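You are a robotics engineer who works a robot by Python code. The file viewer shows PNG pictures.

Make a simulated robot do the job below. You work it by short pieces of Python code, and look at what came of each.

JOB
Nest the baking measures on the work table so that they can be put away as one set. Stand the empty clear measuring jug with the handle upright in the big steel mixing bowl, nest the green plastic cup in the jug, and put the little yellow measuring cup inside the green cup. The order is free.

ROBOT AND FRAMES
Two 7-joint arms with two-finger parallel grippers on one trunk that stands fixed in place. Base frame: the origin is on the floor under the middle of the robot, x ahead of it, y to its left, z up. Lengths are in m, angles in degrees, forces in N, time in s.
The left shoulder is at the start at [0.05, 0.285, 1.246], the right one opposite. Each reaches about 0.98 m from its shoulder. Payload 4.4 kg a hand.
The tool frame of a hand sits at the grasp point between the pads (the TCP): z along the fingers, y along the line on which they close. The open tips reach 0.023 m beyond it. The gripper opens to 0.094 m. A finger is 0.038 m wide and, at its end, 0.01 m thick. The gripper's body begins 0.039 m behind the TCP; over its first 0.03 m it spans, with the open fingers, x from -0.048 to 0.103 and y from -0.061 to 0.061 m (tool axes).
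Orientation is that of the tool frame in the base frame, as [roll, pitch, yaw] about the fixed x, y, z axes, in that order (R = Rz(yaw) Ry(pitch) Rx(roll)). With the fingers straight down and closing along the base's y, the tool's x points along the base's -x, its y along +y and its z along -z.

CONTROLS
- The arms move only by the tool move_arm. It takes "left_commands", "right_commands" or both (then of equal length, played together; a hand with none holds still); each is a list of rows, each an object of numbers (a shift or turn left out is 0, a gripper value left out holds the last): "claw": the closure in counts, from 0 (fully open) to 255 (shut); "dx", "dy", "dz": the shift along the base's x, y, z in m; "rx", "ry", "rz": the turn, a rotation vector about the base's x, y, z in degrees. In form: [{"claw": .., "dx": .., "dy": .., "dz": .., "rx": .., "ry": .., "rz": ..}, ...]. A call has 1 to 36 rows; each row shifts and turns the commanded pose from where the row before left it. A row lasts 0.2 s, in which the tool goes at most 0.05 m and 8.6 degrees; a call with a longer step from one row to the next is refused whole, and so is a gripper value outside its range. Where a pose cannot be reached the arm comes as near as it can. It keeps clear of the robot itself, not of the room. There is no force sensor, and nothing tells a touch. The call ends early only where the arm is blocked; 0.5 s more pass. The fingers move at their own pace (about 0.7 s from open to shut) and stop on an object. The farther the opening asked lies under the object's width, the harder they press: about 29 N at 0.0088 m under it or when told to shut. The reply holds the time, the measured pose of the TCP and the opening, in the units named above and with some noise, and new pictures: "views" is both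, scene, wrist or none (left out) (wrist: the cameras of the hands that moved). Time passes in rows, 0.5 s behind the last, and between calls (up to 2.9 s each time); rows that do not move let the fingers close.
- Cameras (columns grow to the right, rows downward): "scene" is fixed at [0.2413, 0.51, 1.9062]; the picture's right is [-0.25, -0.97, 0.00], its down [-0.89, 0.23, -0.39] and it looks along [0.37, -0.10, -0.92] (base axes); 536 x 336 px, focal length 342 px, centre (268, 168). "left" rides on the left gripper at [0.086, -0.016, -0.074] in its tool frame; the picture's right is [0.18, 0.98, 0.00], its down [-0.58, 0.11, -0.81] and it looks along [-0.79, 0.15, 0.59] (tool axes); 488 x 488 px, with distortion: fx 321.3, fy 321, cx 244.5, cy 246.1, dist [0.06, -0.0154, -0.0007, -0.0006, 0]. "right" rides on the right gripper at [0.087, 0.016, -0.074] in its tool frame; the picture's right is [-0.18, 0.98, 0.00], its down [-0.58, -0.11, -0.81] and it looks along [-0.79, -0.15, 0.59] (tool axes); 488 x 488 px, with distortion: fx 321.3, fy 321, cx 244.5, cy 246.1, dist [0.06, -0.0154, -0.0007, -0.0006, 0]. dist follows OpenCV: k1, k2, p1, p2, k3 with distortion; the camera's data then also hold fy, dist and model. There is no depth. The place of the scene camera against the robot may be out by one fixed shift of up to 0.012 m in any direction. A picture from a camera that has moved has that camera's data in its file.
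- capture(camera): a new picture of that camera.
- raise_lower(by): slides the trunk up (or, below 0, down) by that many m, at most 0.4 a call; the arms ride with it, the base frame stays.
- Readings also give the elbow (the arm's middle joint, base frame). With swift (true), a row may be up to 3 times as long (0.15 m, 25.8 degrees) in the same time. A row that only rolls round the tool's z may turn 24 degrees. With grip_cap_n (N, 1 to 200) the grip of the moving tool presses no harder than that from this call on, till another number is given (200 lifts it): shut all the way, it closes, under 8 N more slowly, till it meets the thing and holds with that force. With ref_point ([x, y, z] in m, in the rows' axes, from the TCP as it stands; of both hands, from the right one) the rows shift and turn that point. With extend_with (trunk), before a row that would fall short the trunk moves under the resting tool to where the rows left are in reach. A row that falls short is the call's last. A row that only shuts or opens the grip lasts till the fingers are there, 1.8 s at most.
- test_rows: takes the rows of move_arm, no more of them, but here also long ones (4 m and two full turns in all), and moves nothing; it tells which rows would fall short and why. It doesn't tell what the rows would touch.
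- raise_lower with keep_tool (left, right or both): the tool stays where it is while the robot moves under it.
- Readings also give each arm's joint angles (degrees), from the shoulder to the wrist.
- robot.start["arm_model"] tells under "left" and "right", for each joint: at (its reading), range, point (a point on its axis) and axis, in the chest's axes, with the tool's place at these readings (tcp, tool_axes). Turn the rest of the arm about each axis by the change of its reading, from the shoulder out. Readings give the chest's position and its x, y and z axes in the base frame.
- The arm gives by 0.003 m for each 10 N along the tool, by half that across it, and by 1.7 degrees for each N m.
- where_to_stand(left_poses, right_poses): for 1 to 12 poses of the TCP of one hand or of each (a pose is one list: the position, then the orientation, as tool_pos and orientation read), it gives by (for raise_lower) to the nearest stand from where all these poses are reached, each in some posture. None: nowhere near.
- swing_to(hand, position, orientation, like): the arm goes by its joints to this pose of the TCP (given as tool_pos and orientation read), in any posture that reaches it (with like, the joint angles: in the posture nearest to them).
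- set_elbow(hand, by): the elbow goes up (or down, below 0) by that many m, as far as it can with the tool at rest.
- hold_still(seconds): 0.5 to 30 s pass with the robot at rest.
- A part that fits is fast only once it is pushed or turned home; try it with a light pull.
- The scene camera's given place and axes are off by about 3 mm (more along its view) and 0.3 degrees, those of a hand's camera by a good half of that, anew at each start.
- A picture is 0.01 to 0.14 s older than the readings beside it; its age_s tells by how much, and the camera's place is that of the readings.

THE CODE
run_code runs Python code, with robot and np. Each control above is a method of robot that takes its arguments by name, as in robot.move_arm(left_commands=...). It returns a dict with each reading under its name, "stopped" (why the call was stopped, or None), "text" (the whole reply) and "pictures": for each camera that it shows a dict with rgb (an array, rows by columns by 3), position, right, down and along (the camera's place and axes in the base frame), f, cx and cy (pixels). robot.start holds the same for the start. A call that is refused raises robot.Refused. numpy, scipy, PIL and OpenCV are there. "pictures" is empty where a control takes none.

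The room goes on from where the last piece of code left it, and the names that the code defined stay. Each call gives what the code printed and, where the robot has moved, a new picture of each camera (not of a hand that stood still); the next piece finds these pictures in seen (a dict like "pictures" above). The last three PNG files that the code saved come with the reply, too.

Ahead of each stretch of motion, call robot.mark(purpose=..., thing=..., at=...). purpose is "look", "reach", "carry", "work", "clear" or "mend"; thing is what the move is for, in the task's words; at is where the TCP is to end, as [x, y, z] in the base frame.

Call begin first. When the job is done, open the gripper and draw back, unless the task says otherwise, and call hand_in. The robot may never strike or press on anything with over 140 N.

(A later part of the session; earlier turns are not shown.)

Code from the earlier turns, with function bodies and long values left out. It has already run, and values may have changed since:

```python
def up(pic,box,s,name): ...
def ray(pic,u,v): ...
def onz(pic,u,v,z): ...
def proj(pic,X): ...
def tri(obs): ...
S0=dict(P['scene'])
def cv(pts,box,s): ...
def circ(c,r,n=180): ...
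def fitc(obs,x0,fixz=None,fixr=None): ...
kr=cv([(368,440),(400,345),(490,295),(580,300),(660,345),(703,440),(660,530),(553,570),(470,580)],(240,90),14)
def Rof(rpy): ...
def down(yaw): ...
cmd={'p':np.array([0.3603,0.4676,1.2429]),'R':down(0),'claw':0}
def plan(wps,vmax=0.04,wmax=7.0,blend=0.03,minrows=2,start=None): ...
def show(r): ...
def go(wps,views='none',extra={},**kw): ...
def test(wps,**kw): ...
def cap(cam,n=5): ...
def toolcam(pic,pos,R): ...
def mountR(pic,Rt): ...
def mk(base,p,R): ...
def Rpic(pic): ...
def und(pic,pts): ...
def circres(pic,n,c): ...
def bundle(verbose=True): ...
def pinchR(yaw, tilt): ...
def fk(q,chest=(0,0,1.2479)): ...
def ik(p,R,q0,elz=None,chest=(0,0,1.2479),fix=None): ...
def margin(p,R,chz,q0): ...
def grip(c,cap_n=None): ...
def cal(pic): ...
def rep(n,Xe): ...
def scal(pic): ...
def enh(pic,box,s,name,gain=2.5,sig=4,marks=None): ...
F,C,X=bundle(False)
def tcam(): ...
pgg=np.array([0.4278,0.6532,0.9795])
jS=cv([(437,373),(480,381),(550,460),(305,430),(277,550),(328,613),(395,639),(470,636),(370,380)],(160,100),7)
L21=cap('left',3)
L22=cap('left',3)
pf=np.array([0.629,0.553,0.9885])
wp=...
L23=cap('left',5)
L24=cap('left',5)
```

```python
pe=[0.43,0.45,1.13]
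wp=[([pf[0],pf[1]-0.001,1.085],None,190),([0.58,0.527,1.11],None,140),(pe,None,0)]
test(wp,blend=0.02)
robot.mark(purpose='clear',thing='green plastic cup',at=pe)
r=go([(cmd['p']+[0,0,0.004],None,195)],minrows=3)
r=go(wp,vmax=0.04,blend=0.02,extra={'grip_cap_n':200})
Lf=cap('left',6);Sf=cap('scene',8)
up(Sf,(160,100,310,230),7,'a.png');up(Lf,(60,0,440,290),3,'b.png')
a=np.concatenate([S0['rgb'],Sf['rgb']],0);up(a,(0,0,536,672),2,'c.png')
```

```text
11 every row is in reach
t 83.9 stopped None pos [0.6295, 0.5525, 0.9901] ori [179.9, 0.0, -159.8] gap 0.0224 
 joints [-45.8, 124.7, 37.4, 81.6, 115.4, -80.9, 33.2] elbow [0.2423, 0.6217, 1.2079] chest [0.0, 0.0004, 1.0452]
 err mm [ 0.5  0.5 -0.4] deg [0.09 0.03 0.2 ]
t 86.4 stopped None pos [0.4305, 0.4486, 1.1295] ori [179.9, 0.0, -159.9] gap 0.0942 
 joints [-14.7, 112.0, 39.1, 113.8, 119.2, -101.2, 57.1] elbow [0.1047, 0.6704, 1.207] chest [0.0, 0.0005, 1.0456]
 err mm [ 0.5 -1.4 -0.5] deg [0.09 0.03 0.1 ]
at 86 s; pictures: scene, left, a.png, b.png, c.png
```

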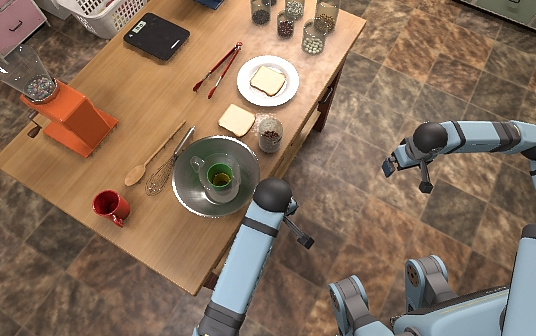

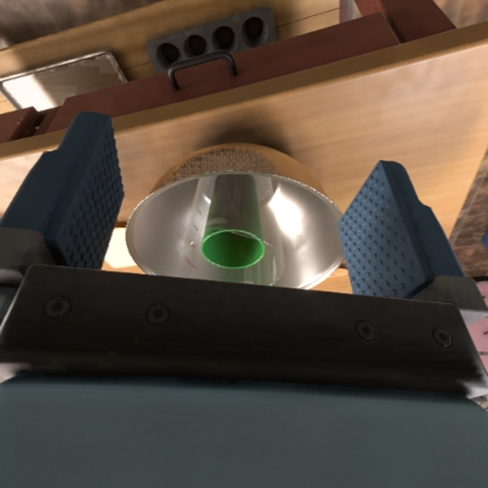

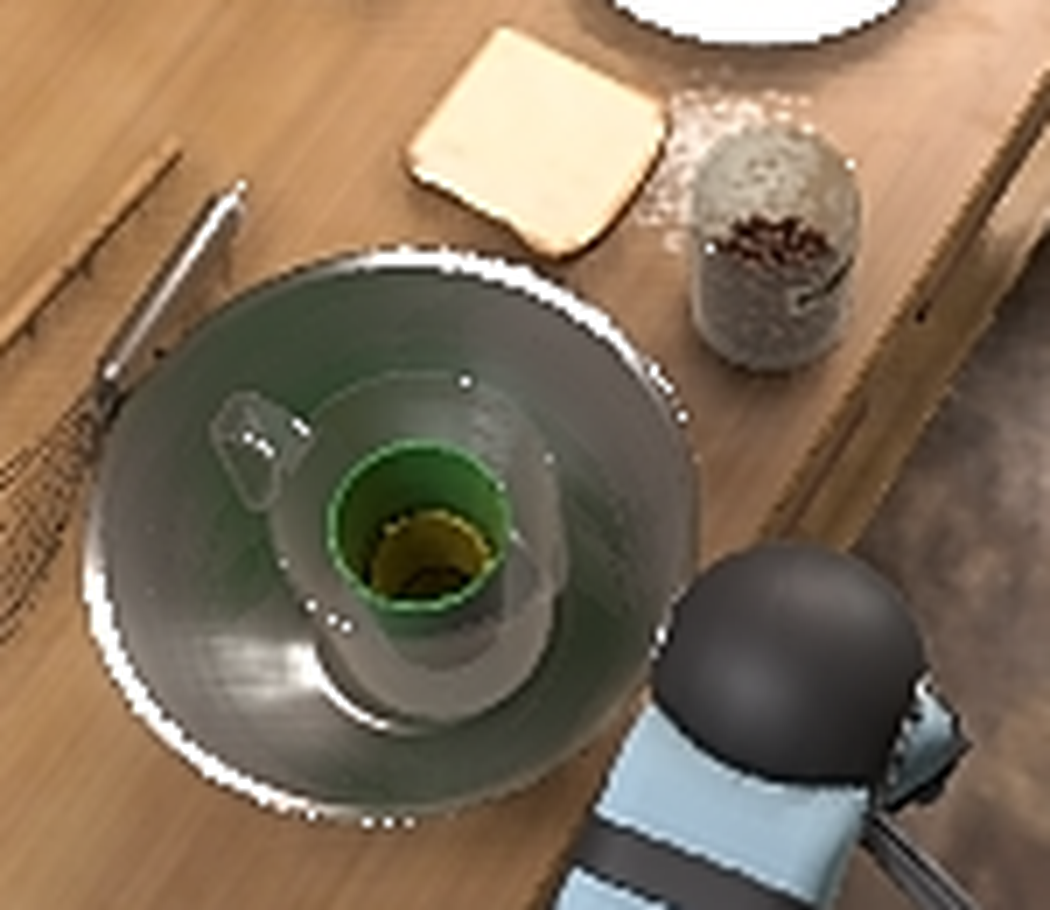

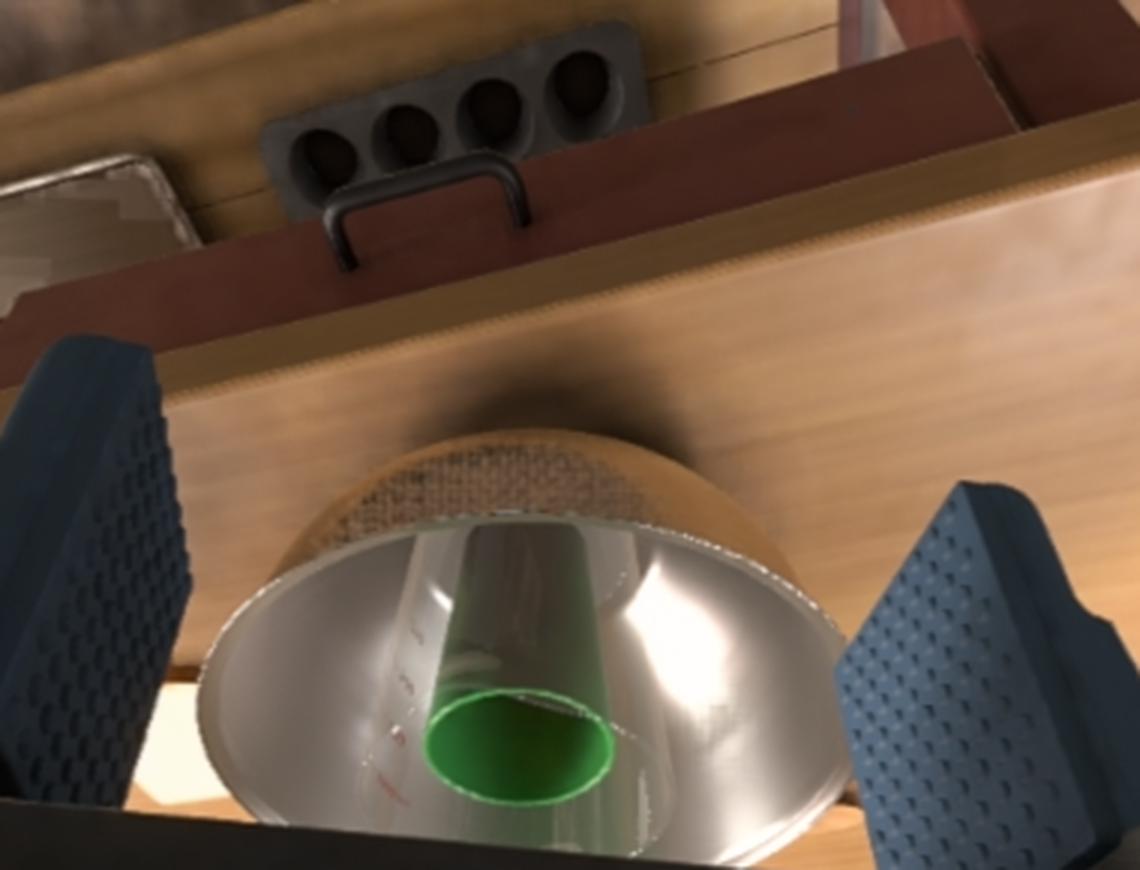

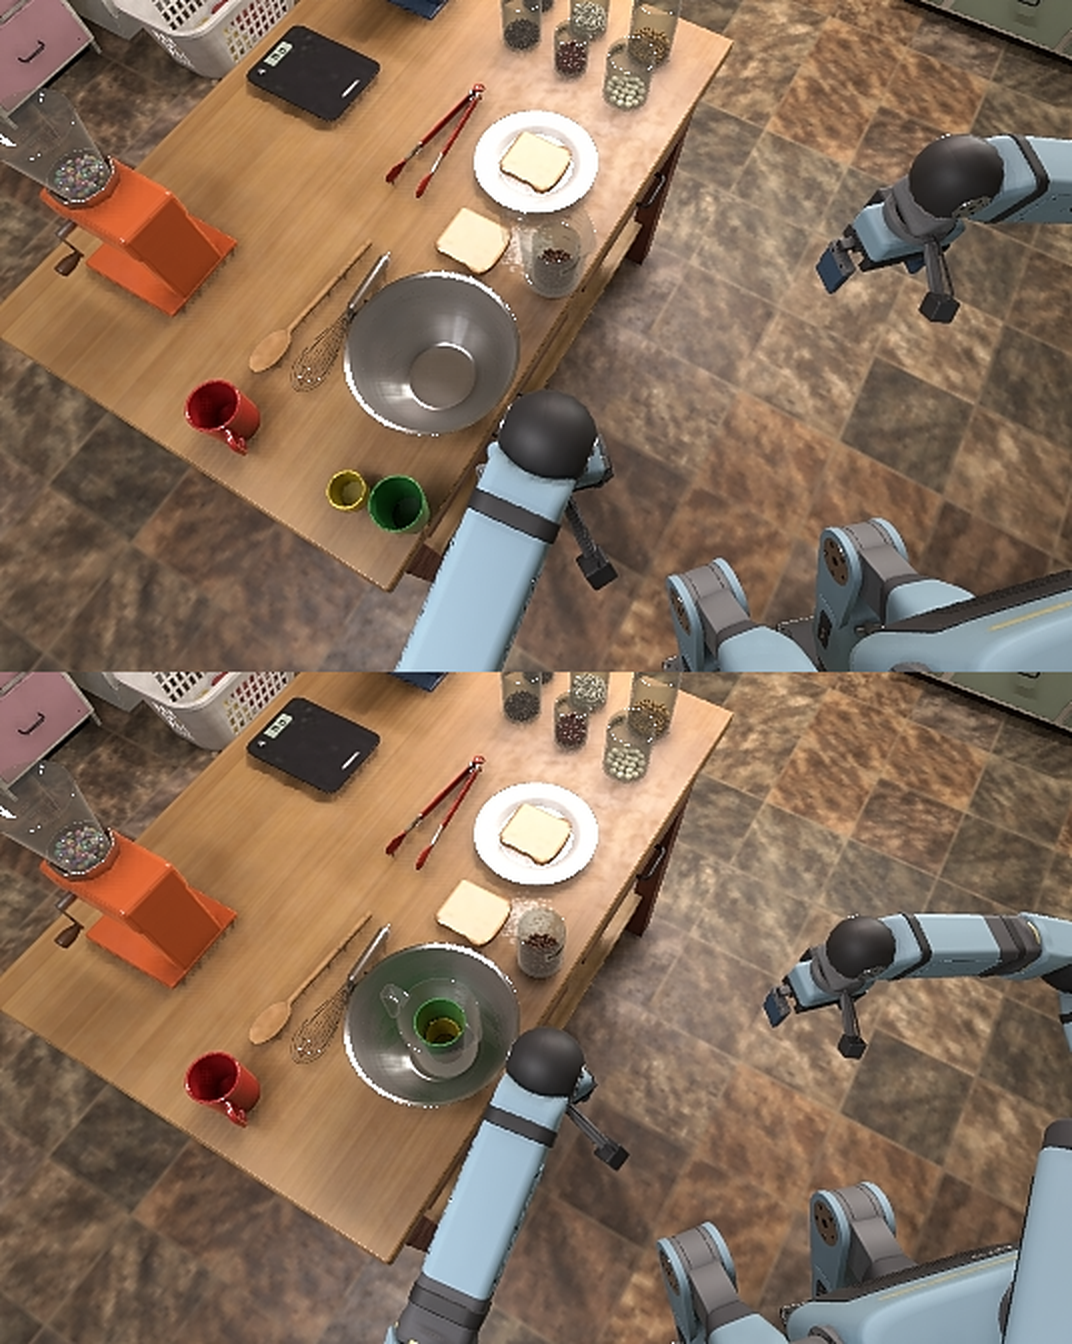

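```python
b,e=fitc([(C['S'],cv([(335,665),(380,708),(440,722),(500,703),(540,660),(552,610)],(160,100),7))],[.63,.556,.867,.0495],fixz=0.867)
t,e2=fitc([(C['S'],cv([(465,381),(550,458),(298,427),(284,564),(313,606),(345,626),(400,373)],(160,100),7))],[.63,.552,1.0096,.059],fixz=1.0096)
print(b,t,'lean deg',np.degrees(np.arctan(np.linalg.norm(b[:2]-t[:2])/0.143)).round(1))
k,e=fitc([(C['S'],cv([(692,205),(715,150),(775,125),(835,145),(860,205),(710,247)],(160,100),7))],[.754,.361,.964,.039],fixz=0.964)
k0,e=fitc([(C['S'],kr)],[.77,.335,.967,.039],fixz=0.967)
print(k,k0,'jar offset',np.linalg.norm(k[:2]-k0[:2]).round(3))
```

```text
[0.6326 0.5576 0.867  0.0528] [0.6291 0.5521 1.0096 0.0586] lean deg 2.6
[0.7531 0.3647 0.964  0.0385] [0.7719 0.3362 0.967  0.0381] jar offset 0.034
at 86 s; pictures: none, as the robot has not moved
```

Request:
hand_in()

```text
Handed in.
```

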